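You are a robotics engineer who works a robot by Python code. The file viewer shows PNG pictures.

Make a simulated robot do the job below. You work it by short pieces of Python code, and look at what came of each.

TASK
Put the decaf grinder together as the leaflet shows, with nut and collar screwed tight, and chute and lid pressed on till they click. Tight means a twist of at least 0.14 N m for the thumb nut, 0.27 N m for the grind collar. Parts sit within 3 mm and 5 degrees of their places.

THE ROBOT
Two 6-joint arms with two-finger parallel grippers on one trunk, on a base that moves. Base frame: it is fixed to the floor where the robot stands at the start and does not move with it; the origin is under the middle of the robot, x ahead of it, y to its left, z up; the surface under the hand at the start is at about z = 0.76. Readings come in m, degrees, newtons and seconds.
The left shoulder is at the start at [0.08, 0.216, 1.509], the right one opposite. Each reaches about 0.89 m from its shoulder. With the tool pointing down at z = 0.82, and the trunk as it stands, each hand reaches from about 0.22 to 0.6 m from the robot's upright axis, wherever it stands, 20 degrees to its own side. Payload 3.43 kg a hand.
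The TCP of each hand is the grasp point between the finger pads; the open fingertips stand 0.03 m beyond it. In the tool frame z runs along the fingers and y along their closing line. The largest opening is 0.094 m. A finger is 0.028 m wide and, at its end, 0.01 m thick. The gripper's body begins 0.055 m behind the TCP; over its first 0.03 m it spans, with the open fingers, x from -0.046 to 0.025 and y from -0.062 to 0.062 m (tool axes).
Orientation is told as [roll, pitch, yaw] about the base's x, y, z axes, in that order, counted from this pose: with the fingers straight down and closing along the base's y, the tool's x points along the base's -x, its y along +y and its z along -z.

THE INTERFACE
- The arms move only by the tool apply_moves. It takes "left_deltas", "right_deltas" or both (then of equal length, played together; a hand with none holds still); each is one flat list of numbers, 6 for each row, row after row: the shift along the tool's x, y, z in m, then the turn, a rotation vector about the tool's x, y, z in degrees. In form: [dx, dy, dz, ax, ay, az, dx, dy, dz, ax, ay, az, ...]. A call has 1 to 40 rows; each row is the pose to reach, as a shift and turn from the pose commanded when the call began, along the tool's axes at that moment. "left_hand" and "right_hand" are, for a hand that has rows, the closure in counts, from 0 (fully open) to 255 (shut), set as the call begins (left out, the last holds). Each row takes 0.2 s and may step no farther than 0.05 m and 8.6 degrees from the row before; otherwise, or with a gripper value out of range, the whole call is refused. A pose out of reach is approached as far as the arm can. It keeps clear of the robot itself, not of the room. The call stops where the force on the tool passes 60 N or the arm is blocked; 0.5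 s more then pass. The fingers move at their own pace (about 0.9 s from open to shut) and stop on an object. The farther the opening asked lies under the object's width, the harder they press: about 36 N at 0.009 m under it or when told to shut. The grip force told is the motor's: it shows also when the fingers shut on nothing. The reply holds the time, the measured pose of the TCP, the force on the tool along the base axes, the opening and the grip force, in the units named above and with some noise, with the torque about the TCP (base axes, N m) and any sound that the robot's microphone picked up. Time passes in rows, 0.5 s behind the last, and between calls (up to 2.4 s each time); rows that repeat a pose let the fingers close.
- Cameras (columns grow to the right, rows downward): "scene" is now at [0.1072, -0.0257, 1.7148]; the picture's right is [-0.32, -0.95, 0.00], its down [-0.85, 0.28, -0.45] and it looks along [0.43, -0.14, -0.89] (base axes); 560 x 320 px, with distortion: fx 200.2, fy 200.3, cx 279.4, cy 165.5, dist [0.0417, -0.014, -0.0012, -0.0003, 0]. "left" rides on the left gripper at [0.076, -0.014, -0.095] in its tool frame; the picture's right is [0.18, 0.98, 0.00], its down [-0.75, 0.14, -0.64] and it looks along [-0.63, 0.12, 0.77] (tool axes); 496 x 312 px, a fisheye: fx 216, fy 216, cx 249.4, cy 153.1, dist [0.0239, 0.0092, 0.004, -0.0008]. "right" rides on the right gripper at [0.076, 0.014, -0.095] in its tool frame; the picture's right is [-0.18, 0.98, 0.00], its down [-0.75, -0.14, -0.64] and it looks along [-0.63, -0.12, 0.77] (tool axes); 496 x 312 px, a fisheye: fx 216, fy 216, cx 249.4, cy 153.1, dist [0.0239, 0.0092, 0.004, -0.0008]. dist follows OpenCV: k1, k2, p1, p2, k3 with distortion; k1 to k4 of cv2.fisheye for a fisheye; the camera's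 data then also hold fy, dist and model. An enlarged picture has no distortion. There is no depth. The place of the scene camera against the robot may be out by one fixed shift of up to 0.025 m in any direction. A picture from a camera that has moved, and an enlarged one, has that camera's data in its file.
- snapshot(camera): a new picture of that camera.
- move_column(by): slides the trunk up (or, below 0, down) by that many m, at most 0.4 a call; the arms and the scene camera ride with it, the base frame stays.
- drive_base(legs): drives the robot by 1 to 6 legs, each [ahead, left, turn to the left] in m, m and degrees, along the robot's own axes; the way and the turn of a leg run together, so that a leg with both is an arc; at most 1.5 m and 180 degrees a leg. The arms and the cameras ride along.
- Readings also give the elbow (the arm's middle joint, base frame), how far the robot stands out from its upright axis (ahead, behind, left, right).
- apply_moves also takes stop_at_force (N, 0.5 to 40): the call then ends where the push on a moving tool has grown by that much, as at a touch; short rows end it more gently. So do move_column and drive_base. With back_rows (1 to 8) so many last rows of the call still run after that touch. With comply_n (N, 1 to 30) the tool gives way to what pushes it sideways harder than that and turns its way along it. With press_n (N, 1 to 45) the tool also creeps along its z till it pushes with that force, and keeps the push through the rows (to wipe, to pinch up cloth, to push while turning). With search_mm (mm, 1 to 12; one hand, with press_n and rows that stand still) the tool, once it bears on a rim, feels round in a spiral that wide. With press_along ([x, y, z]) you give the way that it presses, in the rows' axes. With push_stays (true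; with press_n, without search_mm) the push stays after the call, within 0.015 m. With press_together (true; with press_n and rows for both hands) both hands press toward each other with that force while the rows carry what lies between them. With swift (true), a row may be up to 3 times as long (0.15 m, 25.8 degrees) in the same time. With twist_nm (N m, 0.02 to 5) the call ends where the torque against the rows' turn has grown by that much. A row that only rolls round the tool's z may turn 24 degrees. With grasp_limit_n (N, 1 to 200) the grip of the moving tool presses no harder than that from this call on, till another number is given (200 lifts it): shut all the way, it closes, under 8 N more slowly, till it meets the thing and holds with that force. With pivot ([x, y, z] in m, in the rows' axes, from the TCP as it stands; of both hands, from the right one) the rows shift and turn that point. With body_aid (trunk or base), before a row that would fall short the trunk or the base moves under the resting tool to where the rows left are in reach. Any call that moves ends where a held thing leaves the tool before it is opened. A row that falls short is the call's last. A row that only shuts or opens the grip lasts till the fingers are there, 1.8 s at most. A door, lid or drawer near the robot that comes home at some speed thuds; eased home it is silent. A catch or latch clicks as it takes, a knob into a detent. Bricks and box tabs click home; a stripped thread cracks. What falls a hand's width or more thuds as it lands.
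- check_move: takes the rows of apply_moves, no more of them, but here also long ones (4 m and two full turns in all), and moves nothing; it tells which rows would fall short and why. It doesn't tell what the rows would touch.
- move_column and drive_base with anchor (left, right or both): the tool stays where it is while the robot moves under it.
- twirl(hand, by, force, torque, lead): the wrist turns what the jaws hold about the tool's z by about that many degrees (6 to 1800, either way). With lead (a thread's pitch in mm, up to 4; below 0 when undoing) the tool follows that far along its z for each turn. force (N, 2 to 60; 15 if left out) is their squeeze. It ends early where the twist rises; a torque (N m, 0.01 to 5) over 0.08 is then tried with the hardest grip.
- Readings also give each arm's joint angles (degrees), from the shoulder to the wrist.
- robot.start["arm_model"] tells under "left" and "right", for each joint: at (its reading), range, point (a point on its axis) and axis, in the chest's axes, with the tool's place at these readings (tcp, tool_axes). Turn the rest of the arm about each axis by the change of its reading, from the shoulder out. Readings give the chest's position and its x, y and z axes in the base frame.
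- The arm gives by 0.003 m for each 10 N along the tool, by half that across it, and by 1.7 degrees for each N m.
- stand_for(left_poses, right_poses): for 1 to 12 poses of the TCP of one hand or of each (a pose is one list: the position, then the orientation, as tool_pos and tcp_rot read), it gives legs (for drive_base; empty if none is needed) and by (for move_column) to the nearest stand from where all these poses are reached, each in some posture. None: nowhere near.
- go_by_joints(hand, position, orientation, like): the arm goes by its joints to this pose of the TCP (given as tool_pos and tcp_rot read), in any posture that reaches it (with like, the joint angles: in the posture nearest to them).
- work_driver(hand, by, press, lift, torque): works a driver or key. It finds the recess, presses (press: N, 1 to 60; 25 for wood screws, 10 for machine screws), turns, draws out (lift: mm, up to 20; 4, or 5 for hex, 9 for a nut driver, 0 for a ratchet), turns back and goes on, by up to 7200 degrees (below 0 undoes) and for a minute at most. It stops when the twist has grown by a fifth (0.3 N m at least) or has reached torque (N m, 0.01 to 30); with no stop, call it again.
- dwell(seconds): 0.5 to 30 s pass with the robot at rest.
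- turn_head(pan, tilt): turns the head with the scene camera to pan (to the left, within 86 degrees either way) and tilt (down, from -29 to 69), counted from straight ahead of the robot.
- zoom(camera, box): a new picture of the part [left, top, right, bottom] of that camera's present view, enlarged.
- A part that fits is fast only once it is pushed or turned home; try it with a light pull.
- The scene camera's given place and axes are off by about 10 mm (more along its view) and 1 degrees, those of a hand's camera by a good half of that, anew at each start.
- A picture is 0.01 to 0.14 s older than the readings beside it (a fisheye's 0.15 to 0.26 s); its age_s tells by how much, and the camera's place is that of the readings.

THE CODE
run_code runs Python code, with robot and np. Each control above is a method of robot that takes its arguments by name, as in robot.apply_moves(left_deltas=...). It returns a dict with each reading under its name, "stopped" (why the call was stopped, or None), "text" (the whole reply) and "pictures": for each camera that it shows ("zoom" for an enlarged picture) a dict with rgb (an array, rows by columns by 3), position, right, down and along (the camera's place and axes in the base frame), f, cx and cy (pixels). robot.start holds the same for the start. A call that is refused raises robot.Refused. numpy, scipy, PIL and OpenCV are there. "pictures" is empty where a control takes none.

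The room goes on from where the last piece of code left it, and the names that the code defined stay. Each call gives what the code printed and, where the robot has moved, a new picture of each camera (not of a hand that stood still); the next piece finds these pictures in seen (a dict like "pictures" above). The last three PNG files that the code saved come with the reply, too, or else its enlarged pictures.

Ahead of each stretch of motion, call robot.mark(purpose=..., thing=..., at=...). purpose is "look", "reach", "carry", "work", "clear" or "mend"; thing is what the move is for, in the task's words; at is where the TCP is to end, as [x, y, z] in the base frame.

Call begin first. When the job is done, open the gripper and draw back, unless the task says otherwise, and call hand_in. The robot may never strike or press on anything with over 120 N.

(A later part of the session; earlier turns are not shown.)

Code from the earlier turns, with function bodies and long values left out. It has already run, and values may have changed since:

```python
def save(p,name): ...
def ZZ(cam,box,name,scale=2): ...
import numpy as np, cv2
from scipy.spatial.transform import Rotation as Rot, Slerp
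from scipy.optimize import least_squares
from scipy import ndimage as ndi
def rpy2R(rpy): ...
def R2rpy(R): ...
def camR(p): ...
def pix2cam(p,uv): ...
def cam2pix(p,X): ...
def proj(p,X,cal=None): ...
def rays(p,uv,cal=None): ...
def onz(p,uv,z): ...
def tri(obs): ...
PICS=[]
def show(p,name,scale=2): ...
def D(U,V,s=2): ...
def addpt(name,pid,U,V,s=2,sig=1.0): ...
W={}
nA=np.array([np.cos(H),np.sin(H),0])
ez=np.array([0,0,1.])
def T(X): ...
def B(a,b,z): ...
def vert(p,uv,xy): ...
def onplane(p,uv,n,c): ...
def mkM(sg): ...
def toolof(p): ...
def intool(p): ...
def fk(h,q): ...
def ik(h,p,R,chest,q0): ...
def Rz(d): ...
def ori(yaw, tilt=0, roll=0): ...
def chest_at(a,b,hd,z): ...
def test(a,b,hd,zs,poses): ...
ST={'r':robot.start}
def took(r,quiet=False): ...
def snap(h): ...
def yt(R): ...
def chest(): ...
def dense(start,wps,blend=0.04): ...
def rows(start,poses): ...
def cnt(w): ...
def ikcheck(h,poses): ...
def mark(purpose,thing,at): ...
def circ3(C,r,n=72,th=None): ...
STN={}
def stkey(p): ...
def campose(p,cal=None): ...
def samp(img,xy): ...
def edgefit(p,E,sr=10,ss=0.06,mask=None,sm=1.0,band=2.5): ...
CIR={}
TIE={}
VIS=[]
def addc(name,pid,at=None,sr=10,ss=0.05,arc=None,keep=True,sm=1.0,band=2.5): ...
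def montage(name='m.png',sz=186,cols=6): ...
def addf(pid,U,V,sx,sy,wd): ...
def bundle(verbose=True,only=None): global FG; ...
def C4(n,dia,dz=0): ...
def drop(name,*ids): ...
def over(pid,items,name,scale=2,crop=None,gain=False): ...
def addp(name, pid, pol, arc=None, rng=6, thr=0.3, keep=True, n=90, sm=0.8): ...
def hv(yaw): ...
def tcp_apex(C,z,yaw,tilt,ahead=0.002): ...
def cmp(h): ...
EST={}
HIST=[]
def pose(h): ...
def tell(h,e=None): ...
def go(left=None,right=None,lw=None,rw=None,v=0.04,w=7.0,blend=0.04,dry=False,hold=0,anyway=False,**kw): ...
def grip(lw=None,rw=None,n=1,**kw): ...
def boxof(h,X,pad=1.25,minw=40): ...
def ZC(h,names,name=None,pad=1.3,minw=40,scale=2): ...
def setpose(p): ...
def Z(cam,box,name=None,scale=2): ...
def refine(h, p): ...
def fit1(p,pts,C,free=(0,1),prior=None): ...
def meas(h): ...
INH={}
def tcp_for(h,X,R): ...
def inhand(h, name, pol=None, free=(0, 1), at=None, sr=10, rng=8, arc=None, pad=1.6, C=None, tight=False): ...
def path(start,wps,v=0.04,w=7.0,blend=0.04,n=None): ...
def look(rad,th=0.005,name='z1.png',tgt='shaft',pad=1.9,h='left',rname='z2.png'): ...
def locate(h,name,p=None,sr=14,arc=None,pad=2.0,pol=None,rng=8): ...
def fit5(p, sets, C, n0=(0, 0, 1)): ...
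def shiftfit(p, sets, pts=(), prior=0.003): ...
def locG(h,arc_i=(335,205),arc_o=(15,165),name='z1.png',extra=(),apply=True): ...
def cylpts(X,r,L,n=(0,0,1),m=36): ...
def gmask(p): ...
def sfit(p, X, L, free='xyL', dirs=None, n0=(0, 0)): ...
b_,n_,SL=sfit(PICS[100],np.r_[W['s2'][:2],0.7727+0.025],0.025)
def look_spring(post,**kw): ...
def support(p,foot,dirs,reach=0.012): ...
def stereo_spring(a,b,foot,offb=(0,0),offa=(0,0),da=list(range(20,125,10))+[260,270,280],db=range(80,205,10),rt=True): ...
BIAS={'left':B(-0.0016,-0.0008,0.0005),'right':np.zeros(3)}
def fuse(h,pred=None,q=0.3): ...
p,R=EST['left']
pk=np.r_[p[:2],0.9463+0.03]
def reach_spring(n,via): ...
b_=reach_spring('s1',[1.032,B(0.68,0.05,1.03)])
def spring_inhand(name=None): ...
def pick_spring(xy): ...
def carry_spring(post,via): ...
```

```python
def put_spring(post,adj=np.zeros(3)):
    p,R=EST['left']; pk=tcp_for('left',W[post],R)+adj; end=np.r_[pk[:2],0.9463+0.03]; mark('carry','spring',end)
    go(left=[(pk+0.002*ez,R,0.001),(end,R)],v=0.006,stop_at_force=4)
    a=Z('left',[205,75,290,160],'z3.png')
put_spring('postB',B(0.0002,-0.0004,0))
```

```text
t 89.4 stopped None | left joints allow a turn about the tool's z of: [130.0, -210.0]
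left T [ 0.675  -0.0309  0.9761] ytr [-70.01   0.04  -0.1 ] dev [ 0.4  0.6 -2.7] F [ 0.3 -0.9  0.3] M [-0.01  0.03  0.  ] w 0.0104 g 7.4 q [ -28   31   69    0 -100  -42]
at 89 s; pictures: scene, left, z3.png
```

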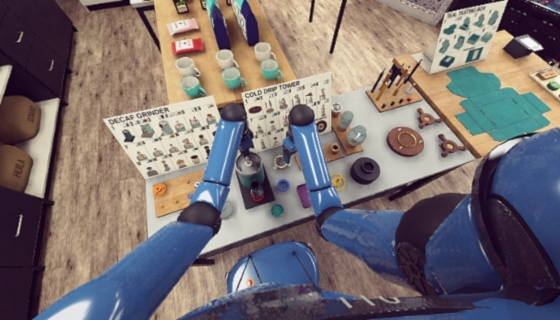

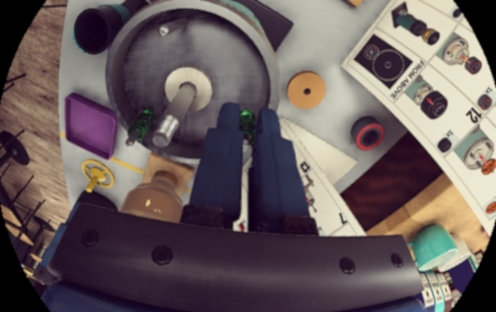

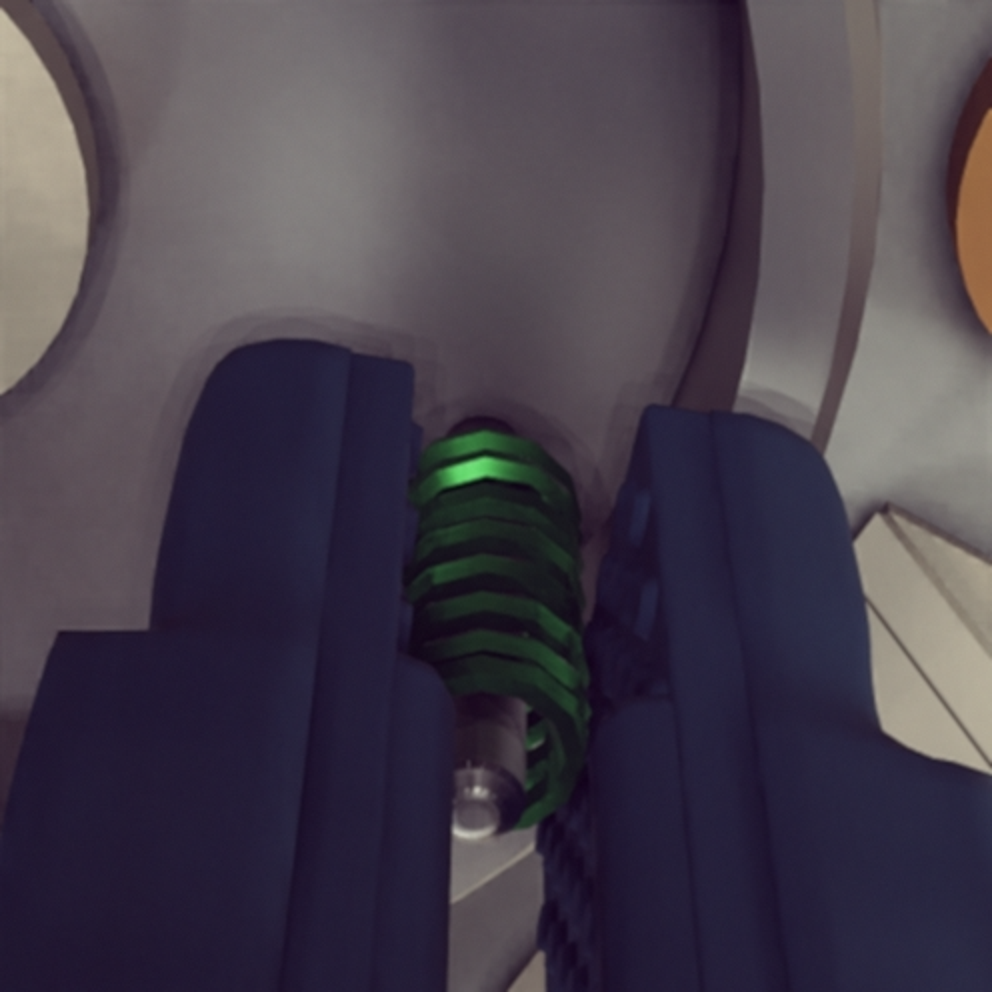

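```python
g1=Z('left',[270,50,430,210]); print(g1['id'])
b_=reach_spring('s3',[1.02,B(0.665,0.08,1.01)])
show(g1,'z2.png');
```

```text
125
t 89.9 stopped None | left joints allow a turn about the tool's z of: [130.0, -210.0]
left T [ 0.6751 -0.0308  0.9759] ytr [-70.04   0.06  -0.17] dev [ 1.   0.8 -2. ] F [-0.5 -0.2  0.1] M [-0.02 -0.    0.01] w 0.0184 g 0.0 q [ -28   31   69    0 -100  -42]
t 92.6 stopped None | left joints allow a turn about the tool's z of: [100.0, -230.0]
left T [0.6345 0.1964 0.8327] ytr [-69.97  -0.04   0.07] dev [0.  0.4 1.2] F [-0.1 -0.  -0.2] M [0.03 0.02 0.  ] w 0.0243 g 0.1 q [ -4  14  71   0 -84 -66]
pic 126 left [212.  82. 275. 146.] f 1593.3
spring foot [0.6344 0.1953 0.7727] L 0.0257 lean [0. 0.] rms 2.76
known [0.6345 0.1962 0.7984]
at 93 s; pictures: scene, left, z1.png, z2.png
```

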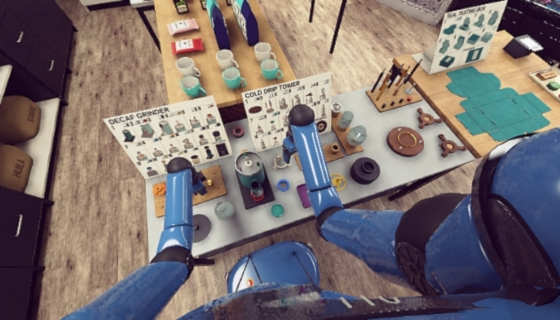

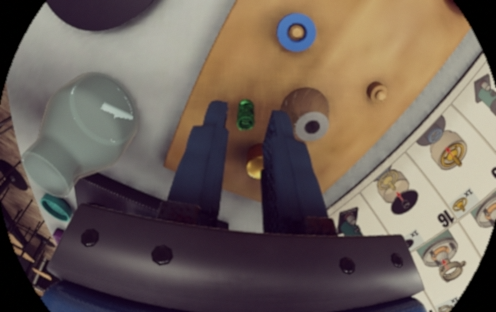

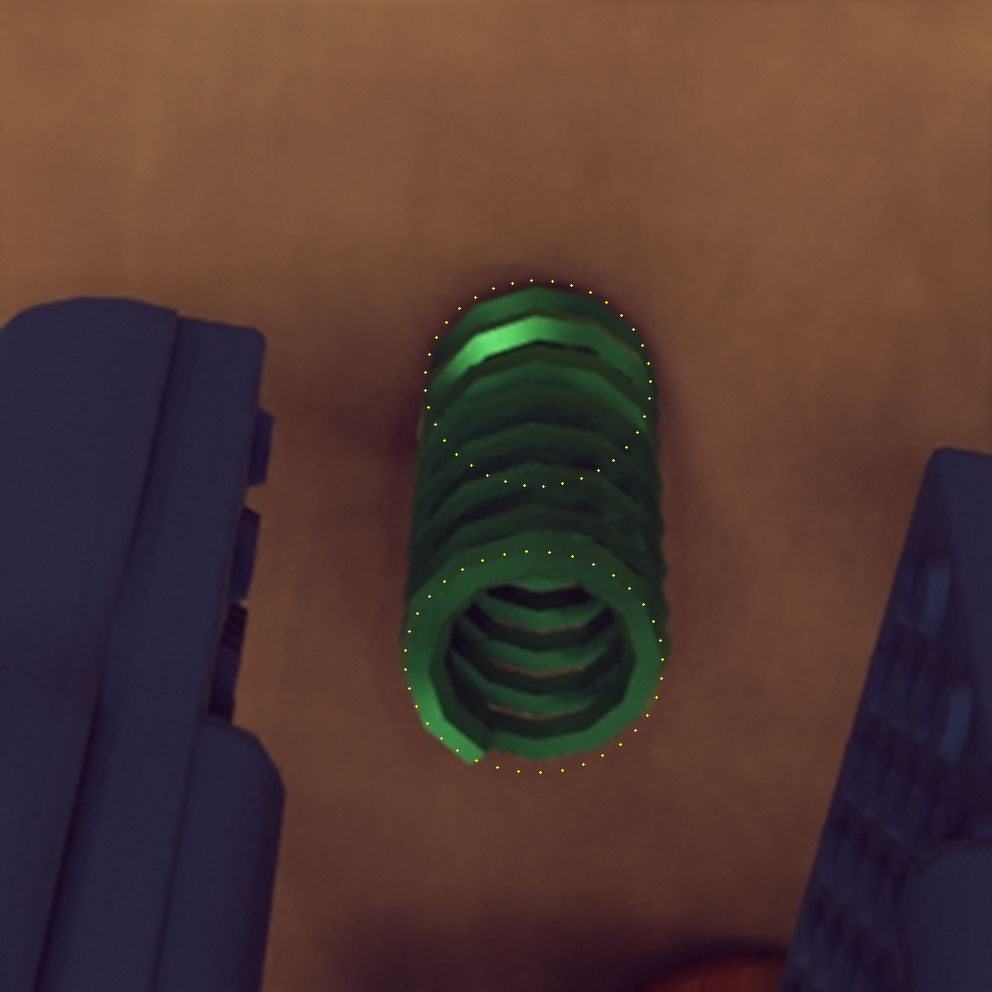

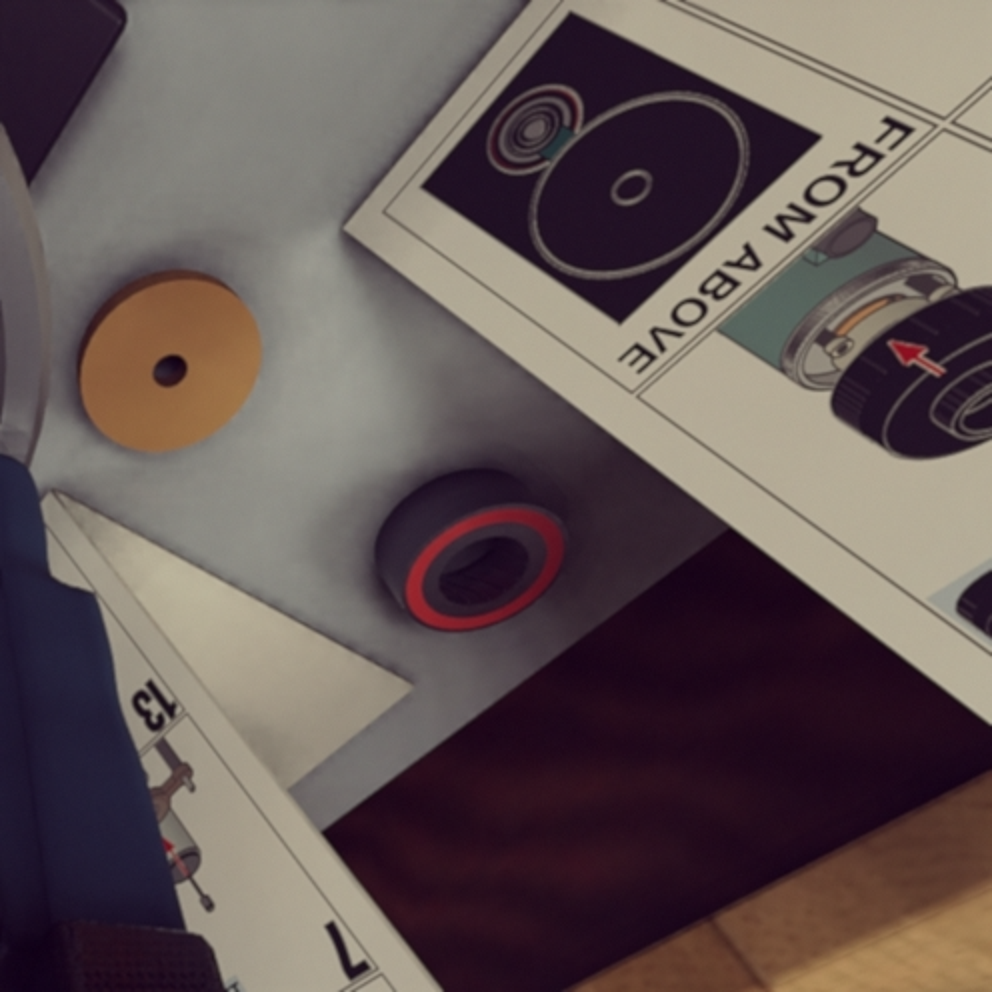

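```python
pick_spring((b_[:2]+W['s3'][:2])/2)
p,R=EST['left']; RL=ori(-70); pre=tcp_for('left',W['postL']+[0,0,0.004],RL); mark('carry','spring',pre)
go(left=[(p+0.07*ez,R,0.04),(B(0.645,0.07,1.008),RL,0.04),(pre+0.004*ez,RL,0.004),(pre,RL)],hold=2)
a,b=look_spring('postL',arc_i=(330,210),arc_o=(10,170))
p,R=EST['left']; ft=p+R@INH['left']
```

```text
t 94.0 stopped None | left joints allow a turn about the tool's z of: [100.0, -230.0]
left T [0.6344 0.1959 0.8153] ytr [-70.02  -0.1    0.11] dev [-0.   1.6 -0.9] F [ 0.5 -0.1  0. ] M [0.04 0.04 0.  ] w 0.0243 g 0.1 q [ -4  14  66   0 -80 -66]
t 95.6 stopped None | left joints allow a turn about the tool's z of: [100.0, -230.0]
left T [0.6343 0.196  0.8152] ytr [-69.98  -0.15   0.07] dev [-1.6  2.2 -1.4] F [-0.2 -0.4  0.4] M [-0.02  0.01  0.01] w 0.0101 g 18.7 q [ -4  14  66   0 -80 -66]
in hand [-0.0021 -0.0002  0.0426] [-1.  -1.3  0.1 -0.7 -0.8  0.5 -0.4 -1.3 -1.4 -1.9  2. ]
t 98.5 stopped None | left joints allow a turn about the tool's z of: [130.0, -210.0]
left T [0.6128 0.0064 1.0091] ytr [-69.99   0.04  -0.  ] dev [ 1.3  1.1 -0.9] F [-0.3 -0.3 -0.5] M [-0.04  0.03  0.03] w 0.01 g 17.9 q [ -28   20   93    0 -113  -42]
pic 128 left [173.  68. 312. 207.] f 708.1
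hand is off by [-0.09  0.84 -1.4 ] rms 0.27 [46, 24]
part [0.6133 0.0051 0.9651] axis [ 0.6334 -0.0312  0.9886]
post [0.6128 0.0039 0.9628]
pic 129 left [207.  88. 276. 157.] f 1491.1
pic 130 right [421. 150. 465. 194.] f 1027.9
at 99 s; pictures: scene, left, z3.png, z1.png, z2.png
```

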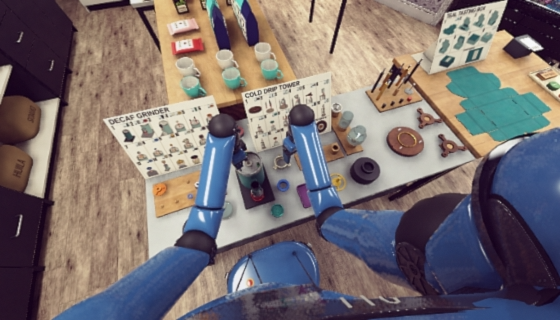

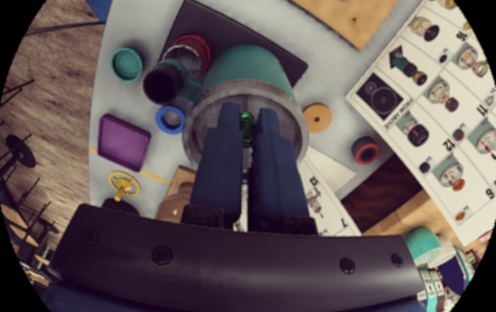

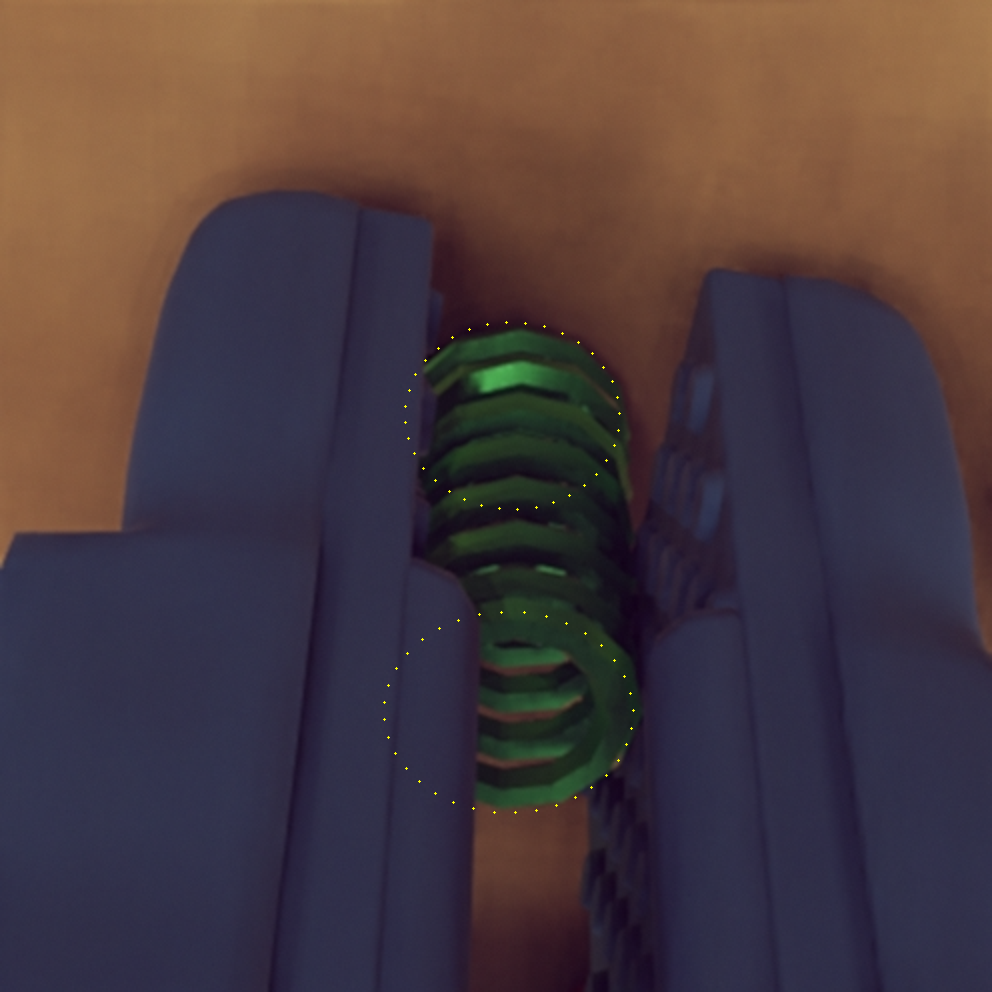

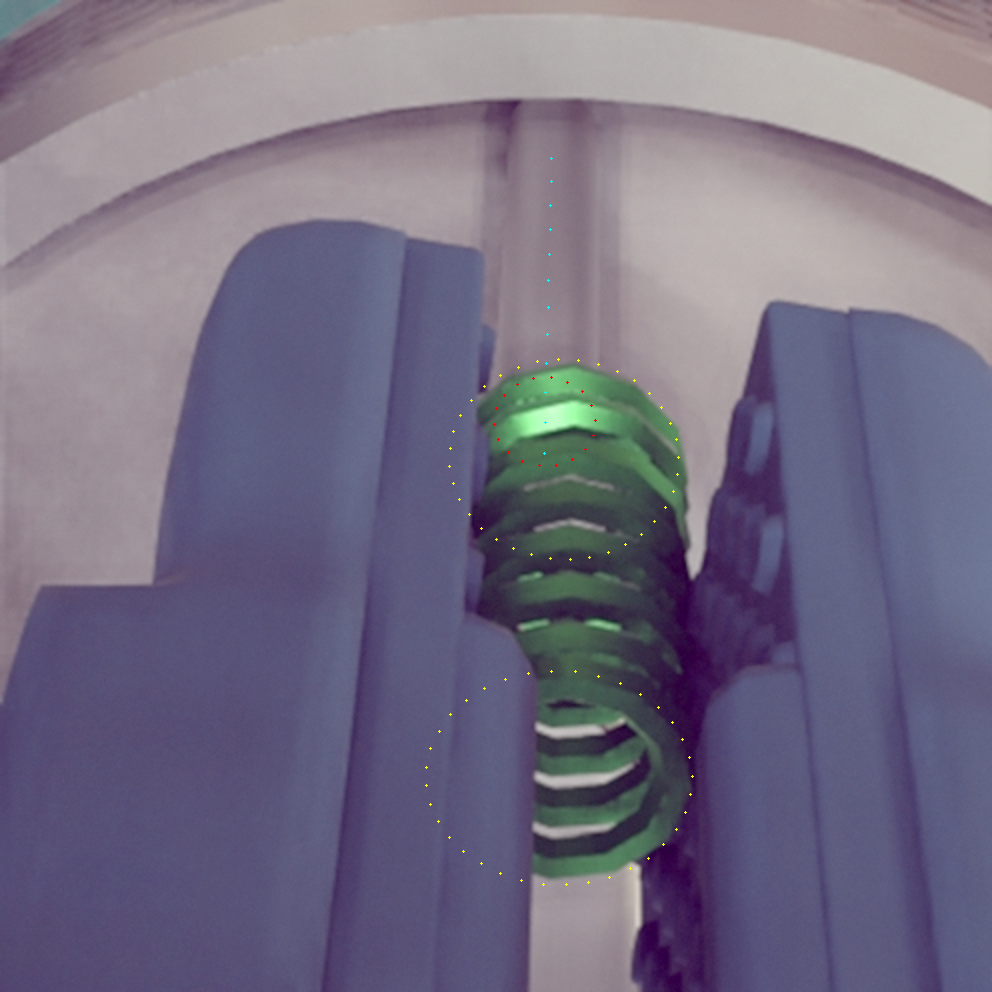

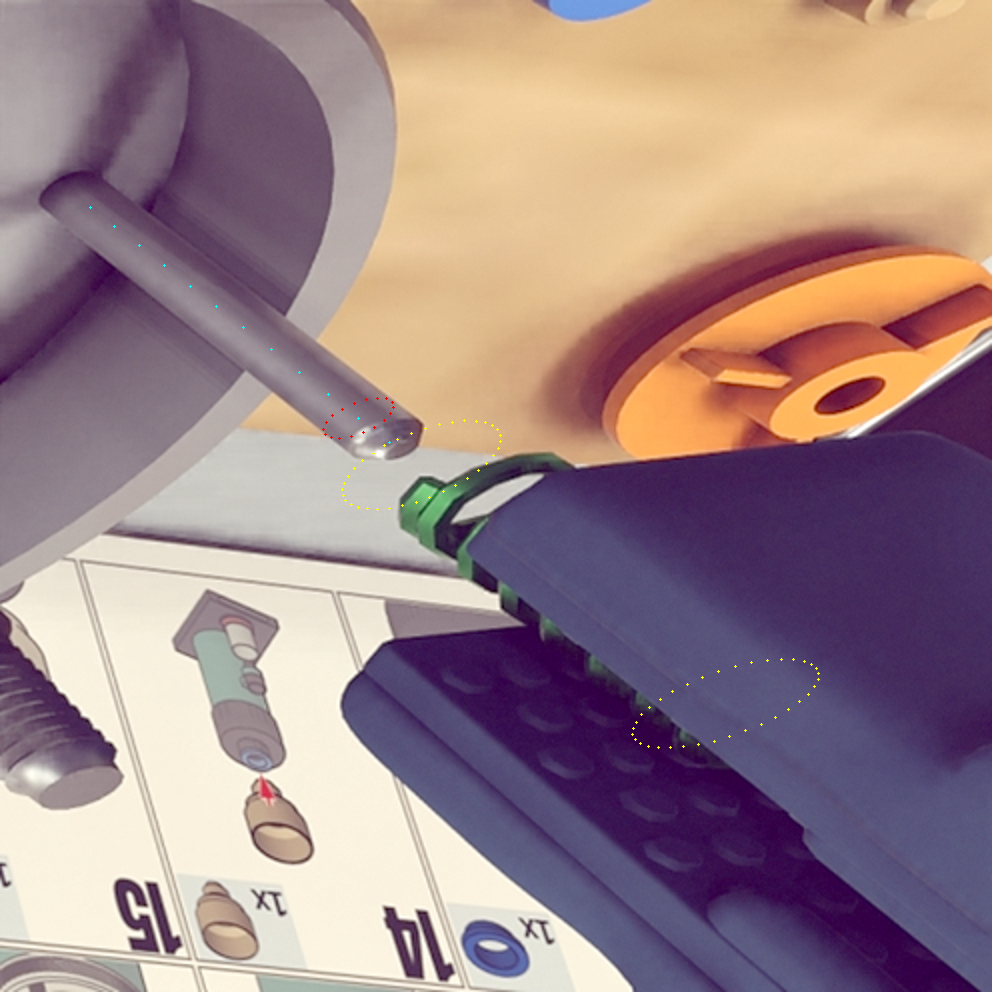

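```python
def offs(b,n,U,V): return np.array(D(U,V))-proj(b,W[n])[0]
offb=offs(b,'postL',394,446); print(offb)
d=stereo_spring(a,b,ft,offb,db=range(95,215,10)); print(R.T@d)
```

```text
[2.4041 1.8536]
spring shift [ 2.54 -1.92 -3.96] foot [0.6158 0.0032 0.9611] rms 13.44
[-0.0027  0.0017  0.004 ]
at 99 s; pictures: none, as the robot has not moved
```

```python
def gmask(p):
    r=ndi.gaussian_filter(p['rgb'].astype(float),(1,1,0)); m=(r[...,1]>r[...,0]*1.05)&(r[...,1]>r[...,2]*1.02)&(r[...,1]>14)
    m=ndi.binary_opening(ndi.binary_closing(m,iterations=3),iterations=2)
    if 'excl' in p: x0,y0,x1,y1=p['excl']; m[y0:y1,x0:x1]=False
    return m
b['excl']=(0,0,185,496)
d=stereo_spring(a,b,ft,offb,db=range(95,215,10)); print(R.T@d)
```

```text
spring shift [-0.42  1.28  2.02] foot [0.6128 0.0064 0.9671] rms 1.34
[ 0.0013  0.     -0.002 ]
at 99 s; pictures: none, as the robot has not moved
```

```python
INH['left']=INH['left']+R.T@d
p,R=EST['left']; pk=tcp_for('left',W['postL'],R); end=np.r_[pk[:2],0.9465+0.03]; mark('carry','spring',end)
go(left=[(pk+0.0025*ez,R,0.001),(end,R)],v=0.005,stop_at_force=4)
a=Z('left',[205,75,290,160],'z3.png')
```

```text
t 100.8 stopped None | left joints allow a turn about the tool's z of: [130.0, -210.0]
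left T [0.6127 0.0047 0.9765] ytr [-70.     0.01  -0.01] dev [-0.2  0.2  0.6] F [ 0.4  0.3 -0.3] M [0.02 0.   0.  ] w 0.01 g 17.9 q [ -28   19   89    0 -108  -42]
at 101 s; pictures: scene, left, z3.png
```

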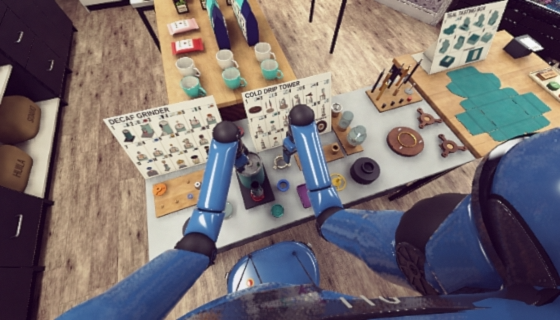

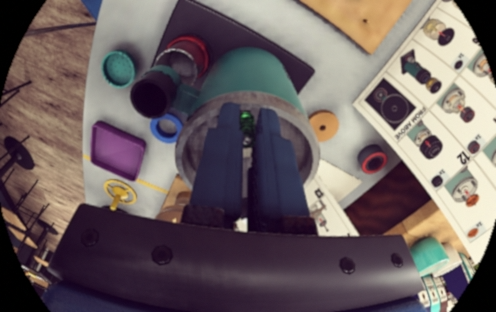

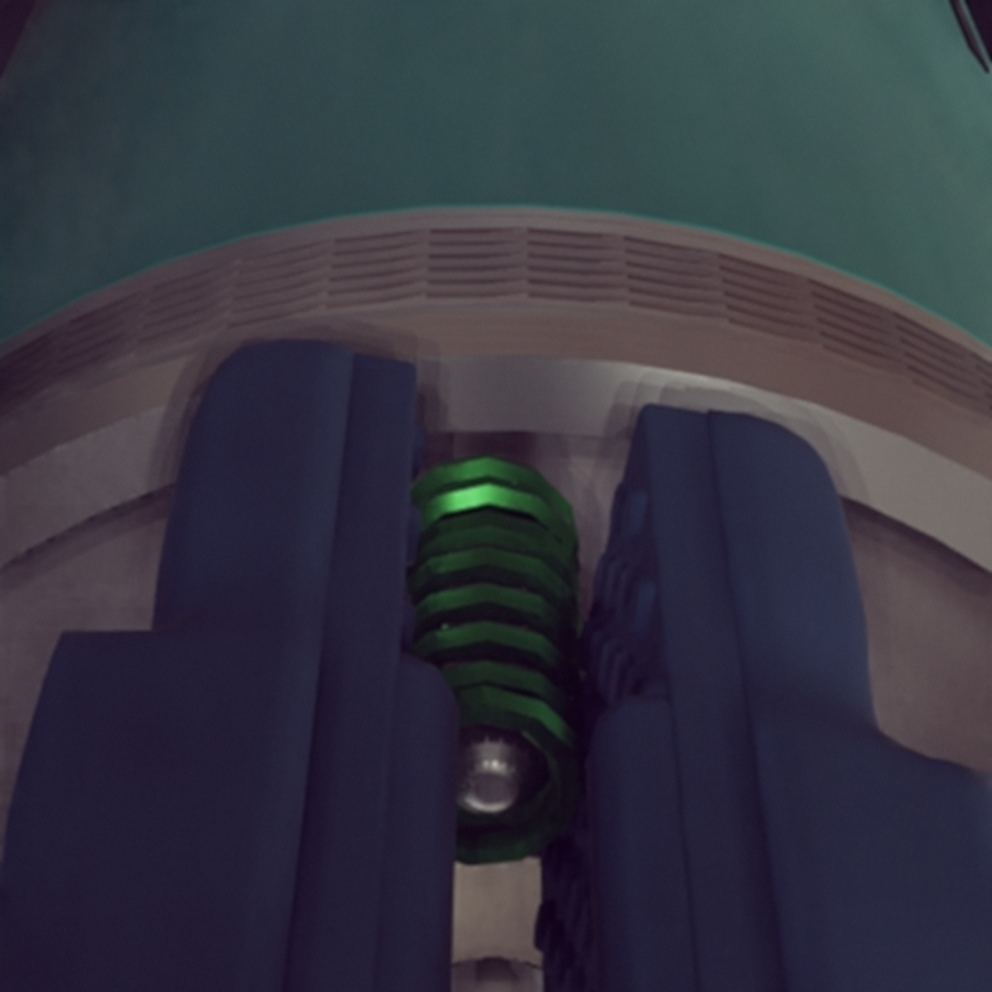

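```python
p,R=EST['left']; mark('clear','spring',p); grip(lw=0.019)
p,R=EST['left']; RL=ori(-70); hov=np.r_[W['imp'][:2],W['imp'][2]+0.03+0.014]; mark('reach','impeller',hov)
go(left=[(np.r_[p[:2],1.008],R,0.012),(B(0.64,0.14,1.0),RL,0.06),(hov+0.07*ez,RL,0.05),(hov,RL)],lw=0.034,hold=1)
CIR['hub_t']=np.r_[W['imp'],0.011]; CIR['disc_t']=np.r_[W['imp']-[0,0,0.0095],0.026]; TIE['disc_t']='hub_t'
a=ZC('left',['disc_t'],pad=1.3); over(a['id'],[circ3(CIR[n],CIR[n][3]) for n in('hub_t','disc_t')],'z1.png')
c=Z('right',[355,115,455,215],'z2.png')
```

```text
t 101.5 stopped None | left joints allow a turn about the tool's z of: [130.0, -210.0]
left T [0.6127 0.0047 0.9766] ytr [-70.01  -0.01  -0.01] dev [-0.   0.2  0.2] F [ 0.1  0.2 -0.5] M [ 0.02 -0.04  0.  ] w 0.019 g 0.0 q [ -28   19   89    0 -108  -42]
t 104.9 stopped None | left joints allow a turn about the tool's z of: [80.0, -260.0]
left T [0.7075 0.3847 0.8372] ytr [-70.     0.02  -0.05] dev [1.1 0.2 0.5] F [ 0.4  0.5 -0.5] M [0.   0.   0.01] w 0.0341 g 0.1 q [ 17  35  37   0 -72 -87]
pic 132 left [196.  58. 290. 153.] f 1037.9
at 105 s; pictures: scene, left, z1.png, z2.png
```

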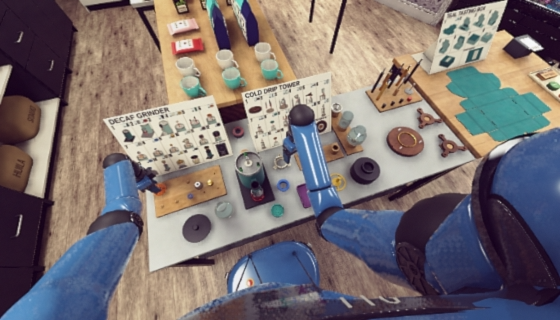

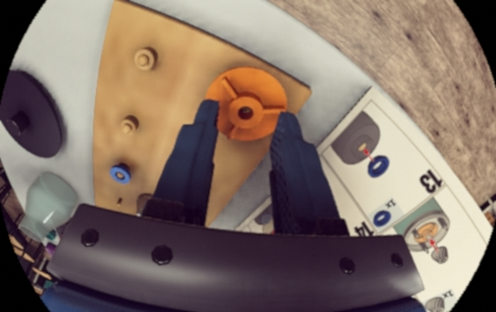

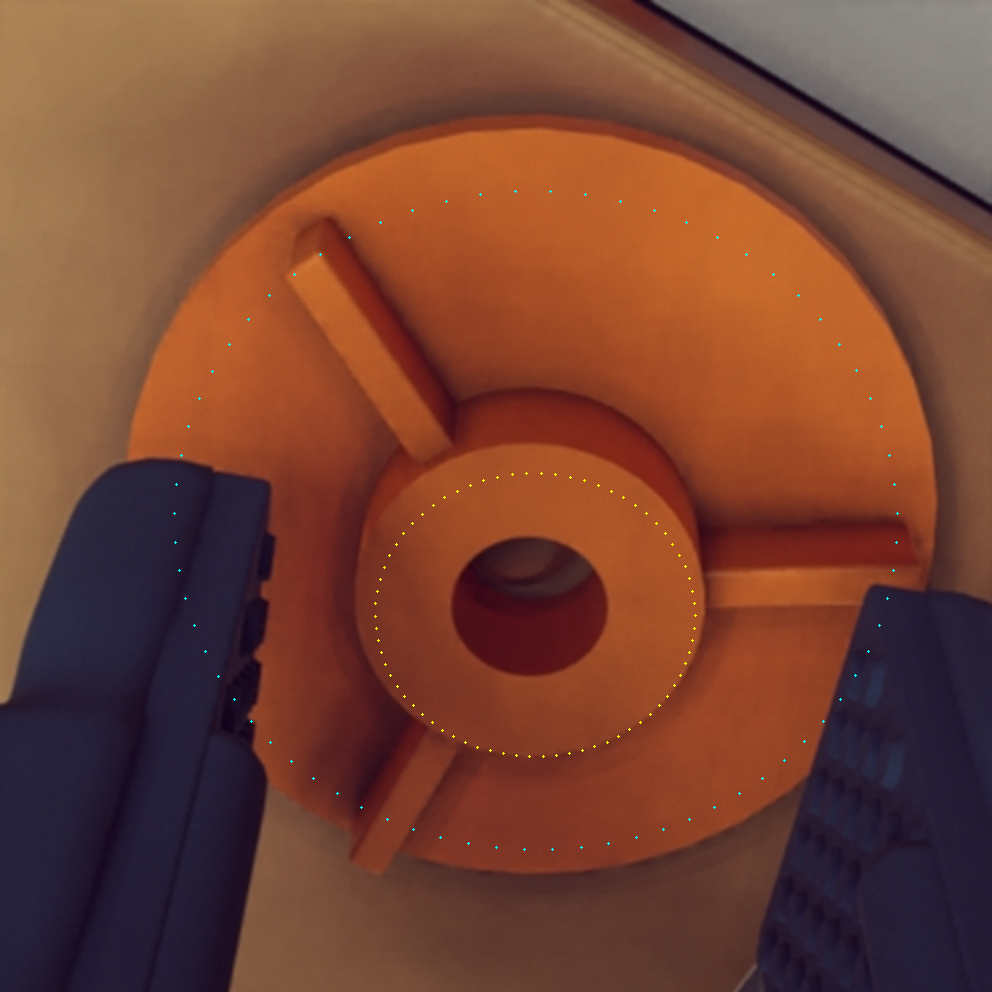

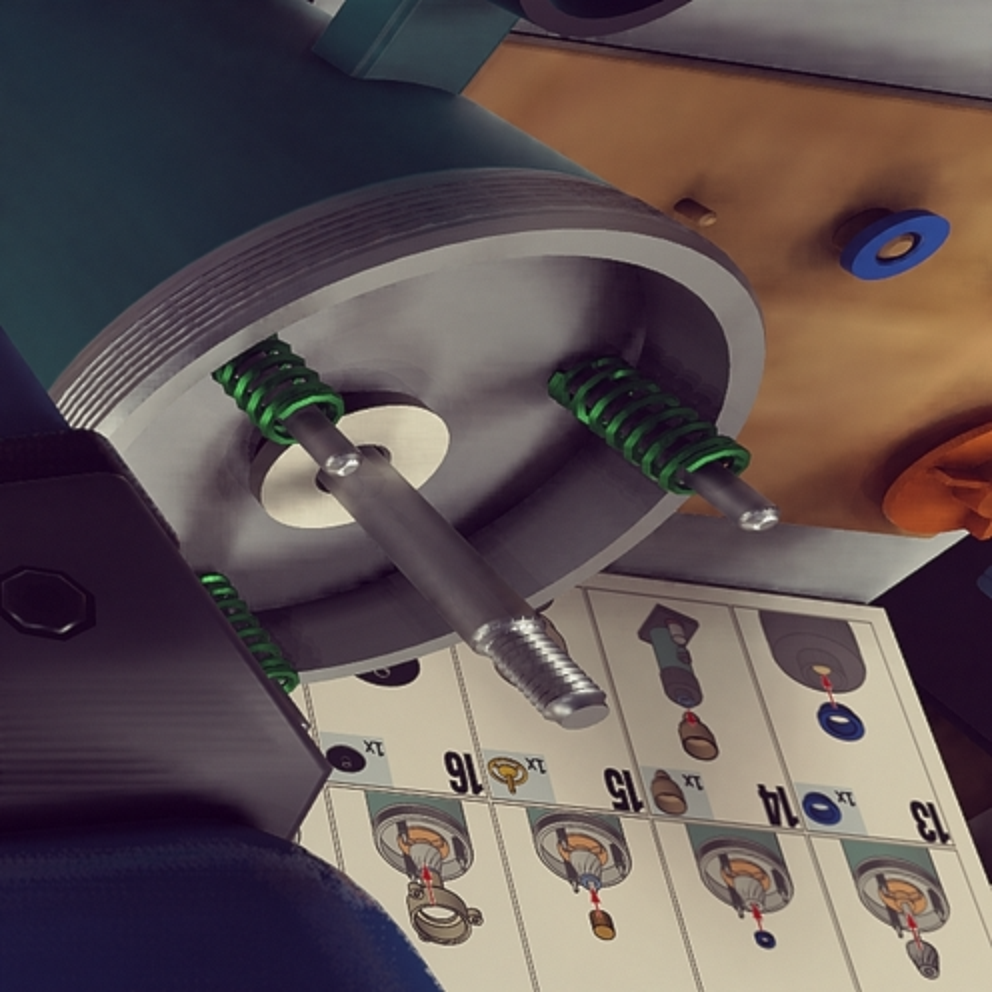

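```python
CIR['hub_t'][3]=0.012; CIR['disc_t'][3]=0.029; CIR['bore_t']=np.r_[W['imp'],0.0053]; TIE['bore_t']='hub_t'
addc('hub_t',132,at=(531,600),sr=3,ss=0.03); addc('bore_t',132,at=(530,606),sr=3,ss=0.06); addc('disc_t',132,at=(532,500),sr=4,ss=0.02,arc=(0,165))
for i in (1,26,28,37,130): addc('bore_t',i,sr=6,ss=0.08)
addc('disc_t',1,sr=5,ss=0.03); addc('hub_t',26,sr=4,ss=0.04); addc('hub_t',28,sr=4,ss=0.04)
montage(); drop('imp'); W.pop('imp',None)
bundle(verbose=False,only=['hub_t','disc_t','bore_t']); print(STN[stkey(PICS[132])]*1000)
CIR['tmp']=CIR['disc_t']-[0,0,0.0025,0]; pts=addp('tmp',132,1,(60,120),rng=4,keep=False); print(T(fit1(PICS[132],pts,CIR['tmp'],(2,))[0][:3])); VIS.clear()
```

```text
hub_t [0.7069 0.3851 0.7933] d 0.0240 sd [0.4 0.4 0.5] 132:0.2 26:0.2 28:0.2
bore_t [0.7069 0.385  0.7932] d 0.0106 sd [0.4 0.4 0.5] 132:0.3 1:0.5 26:0.3 28:0.3 37:0.4 130:0.1
disc_t [0.7068 0.3851 0.7823] d 0.0580 sd [0.4 0.4 0.6] 132:0.7 1:0.7
[ 0.4374  0.6255  0.4115 -0.1434  0.2562  0.0923]
[0.7068 0.3851 0.779 ]
at 105 s; pictures: m.png
```

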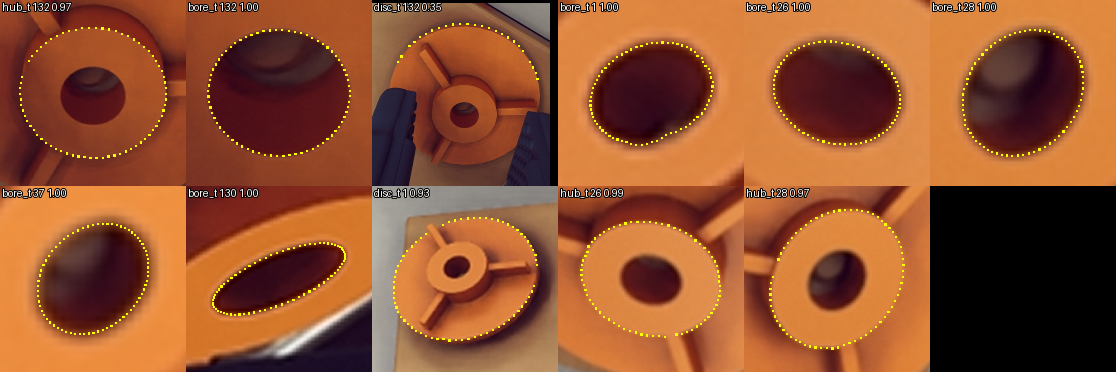

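```python
refine('left',PICS[132]); R=ori(-70); pg=np.r_[CIR['hub_t'][:2],0.7777+0.03]+R@np.array([0.0035,0,0]); mark('reach','impeller',pg)
p,_=EST['left']
go(left=[(pg+0.022*ez,R,0.003),(pg,R)],v=0.0055,lw=0.070,grasp_limit_n=200)
a=ZC('left',['disc_t'],pad=1.3); over(a['id'],[circ3(CIR[n],CIR[n][3]) for n in('hub_t','disc_t')],'z1.png')
```

```text
left refined by [ 0.79 -0.41  0.1 ]
t 107.2 stopped None | left joints allow a turn about the tool's z of: [30.0, -10.0]
left T [0.7055 0.3884 0.8078] ytr [-70.04  -0.02  -0.  ] dev [-2.4  0.5  1.7] F [-0.8 -0.3 -0.2] M [-0.01 -0.01 -0.01] w 0.0701 g 0.1 q [ 18  44  14   0 -58 -88]
pic 134 left [186.  71. 306. 192.] f 830.5
at 107 s; pictures: scene, left, z1.png
```

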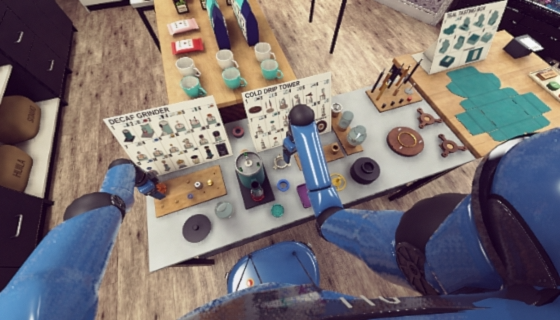

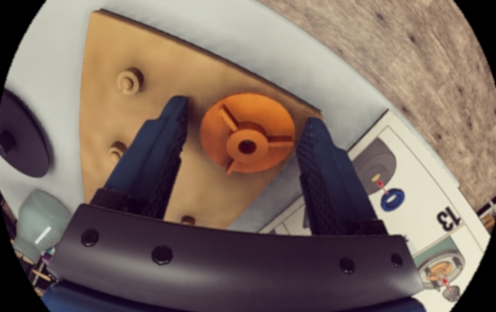

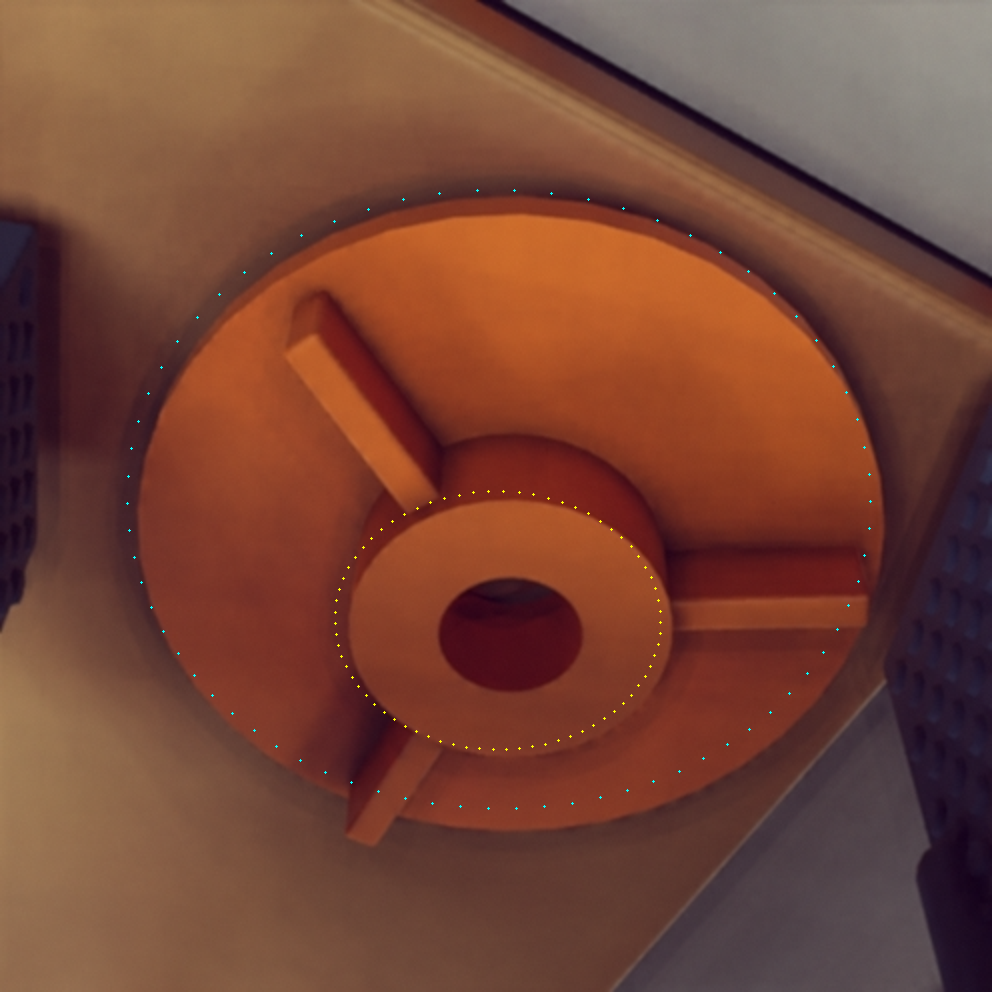

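```python
grip(lw=0,grasp_limit_n=14,n=2)
p,R=EST['left']; a=ZC('left',['disc_t'],pad=1.2)
CIR['disc_t'][2]=CIR['hub_t'][2]-0.009; drop('disc_t')
ph=addc('hub_t',a['id'],sr=12,ss=0.03,keep=False); c,e=fit1(a,ph,CIR['hub_t'],(0,1,2)); print(R.T@(c[:3]-p),e)
CIR['tmp']=np.r_[c[:3],0.0053]; pb_=addp('tmp',a['id'],1,rng=4,keep=False)
CIR['tmp']=np.r_[c[:3]-[0,0,0.009],0.029]; pd=addp('tmp',a['id'],-1,[(40,140),(230,310)],rng=5,keep=False); print(T(fit1(a,pd,CIR['tmp'],(0,1,2))[0][:3]))
X,n=fit5(a,[(ph,0.012,0),(pb_,0.0053,0),(pd,0.029,0.009)],c); print(R.T@(X-p)); montage(sz=300)
```

```text
t 109.1 stopped None | left joints allow a turn about the tool's z of: [30.0, -10.0]
left T [0.7053 0.3884 0.8078] ytr [-70.05  -0.02   0.04] dev [-2.8 -0.5 -0.2] F [0.  0.7 1.3] M [0.01 0.01 0.  ] w 0.0534 g 13.3 q [ 18  43  15   0 -58 -88]
pic 135 left [191.  76. 304. 189.] f 890.7
[-0.003  -0.0007  0.0144] 0.25808763780806887
[0.7058 0.3853 0.7846]
centre [0.7058 0.3851 0.7932] lean deg (a,b) [-0.6  0.2] rms 0.22
[-0.0032 -0.0006  0.0146]
at 109 s; pictures: scene, left, m.png
```

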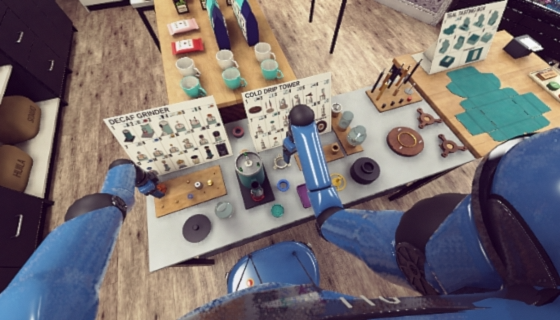

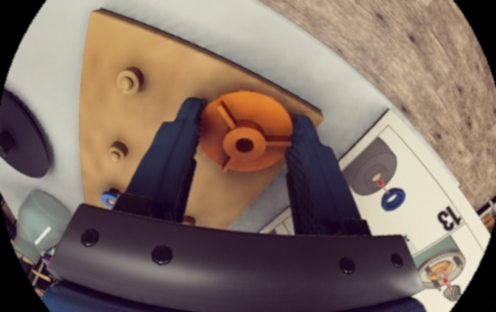

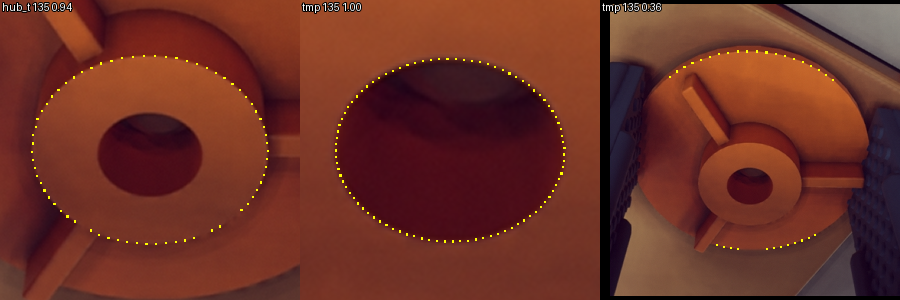

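```python
INH['left']=R.T@(X-p)
RL=ori(-60); pre=tcp_for('left',W['shaft']+[0,0,0.0125+0.005],RL); print(T(pre)); mark('carry','impeller',pre)
go(left=[(p+0.07*ez-0.005*nA,R,0.04),(B(0.68,0.11,1.028),RL,0.05),(pre+0.005*ez,RL,0.005),(pre,RL)],hold=2)
a=locG('left',arc_i=(0,180),arc_o=(15,165))
p,R=EST['left']; cc=p+R@INH['left']; b=ZC('right',list(circ3(cc-[0,0,0.01],0.029,8))+[W['shaft']-[0,0,0.015]],pad=1.1,minw=50)
over(b['id'],[circ3(cc,0.012),circ3(W['shaft'],0.0027,24),circ3(cc-[0,0,0.009],0.029),circ3(cc,0.0053),np.array([W['postL'],W['postR']])],'z2.png',gain=False);
```

```text
[ 0.6324 -0.028   1.0207]
t 112.8 stopped None | left joints allow a turn about the tool's z of: [140.0, -200.0]
left T [ 0.6324 -0.0273  1.0208] ytr [-59.98  -0.01   0.06] dev [-0.   1.9  0.3] F [-0.4 -0.2  0. ] M [0. 0. 0.] w 0.0534 g 13.6 q [ -30   26   87    0 -112  -29]
pic 136 left [170.  19. 315. 164.] f 623.5
hand is off by [-0.66  0.27 -0.06] rms 0.14 [36, 32]
part [ 0.6328 -0.0301  1.0061] axis [ 0.6334 -0.0311  0.9886]
pic 137 right [402. 176. 454. 229.] f 902.8
at 113 s; pictures: scene, left, z1.png, z2.png
```

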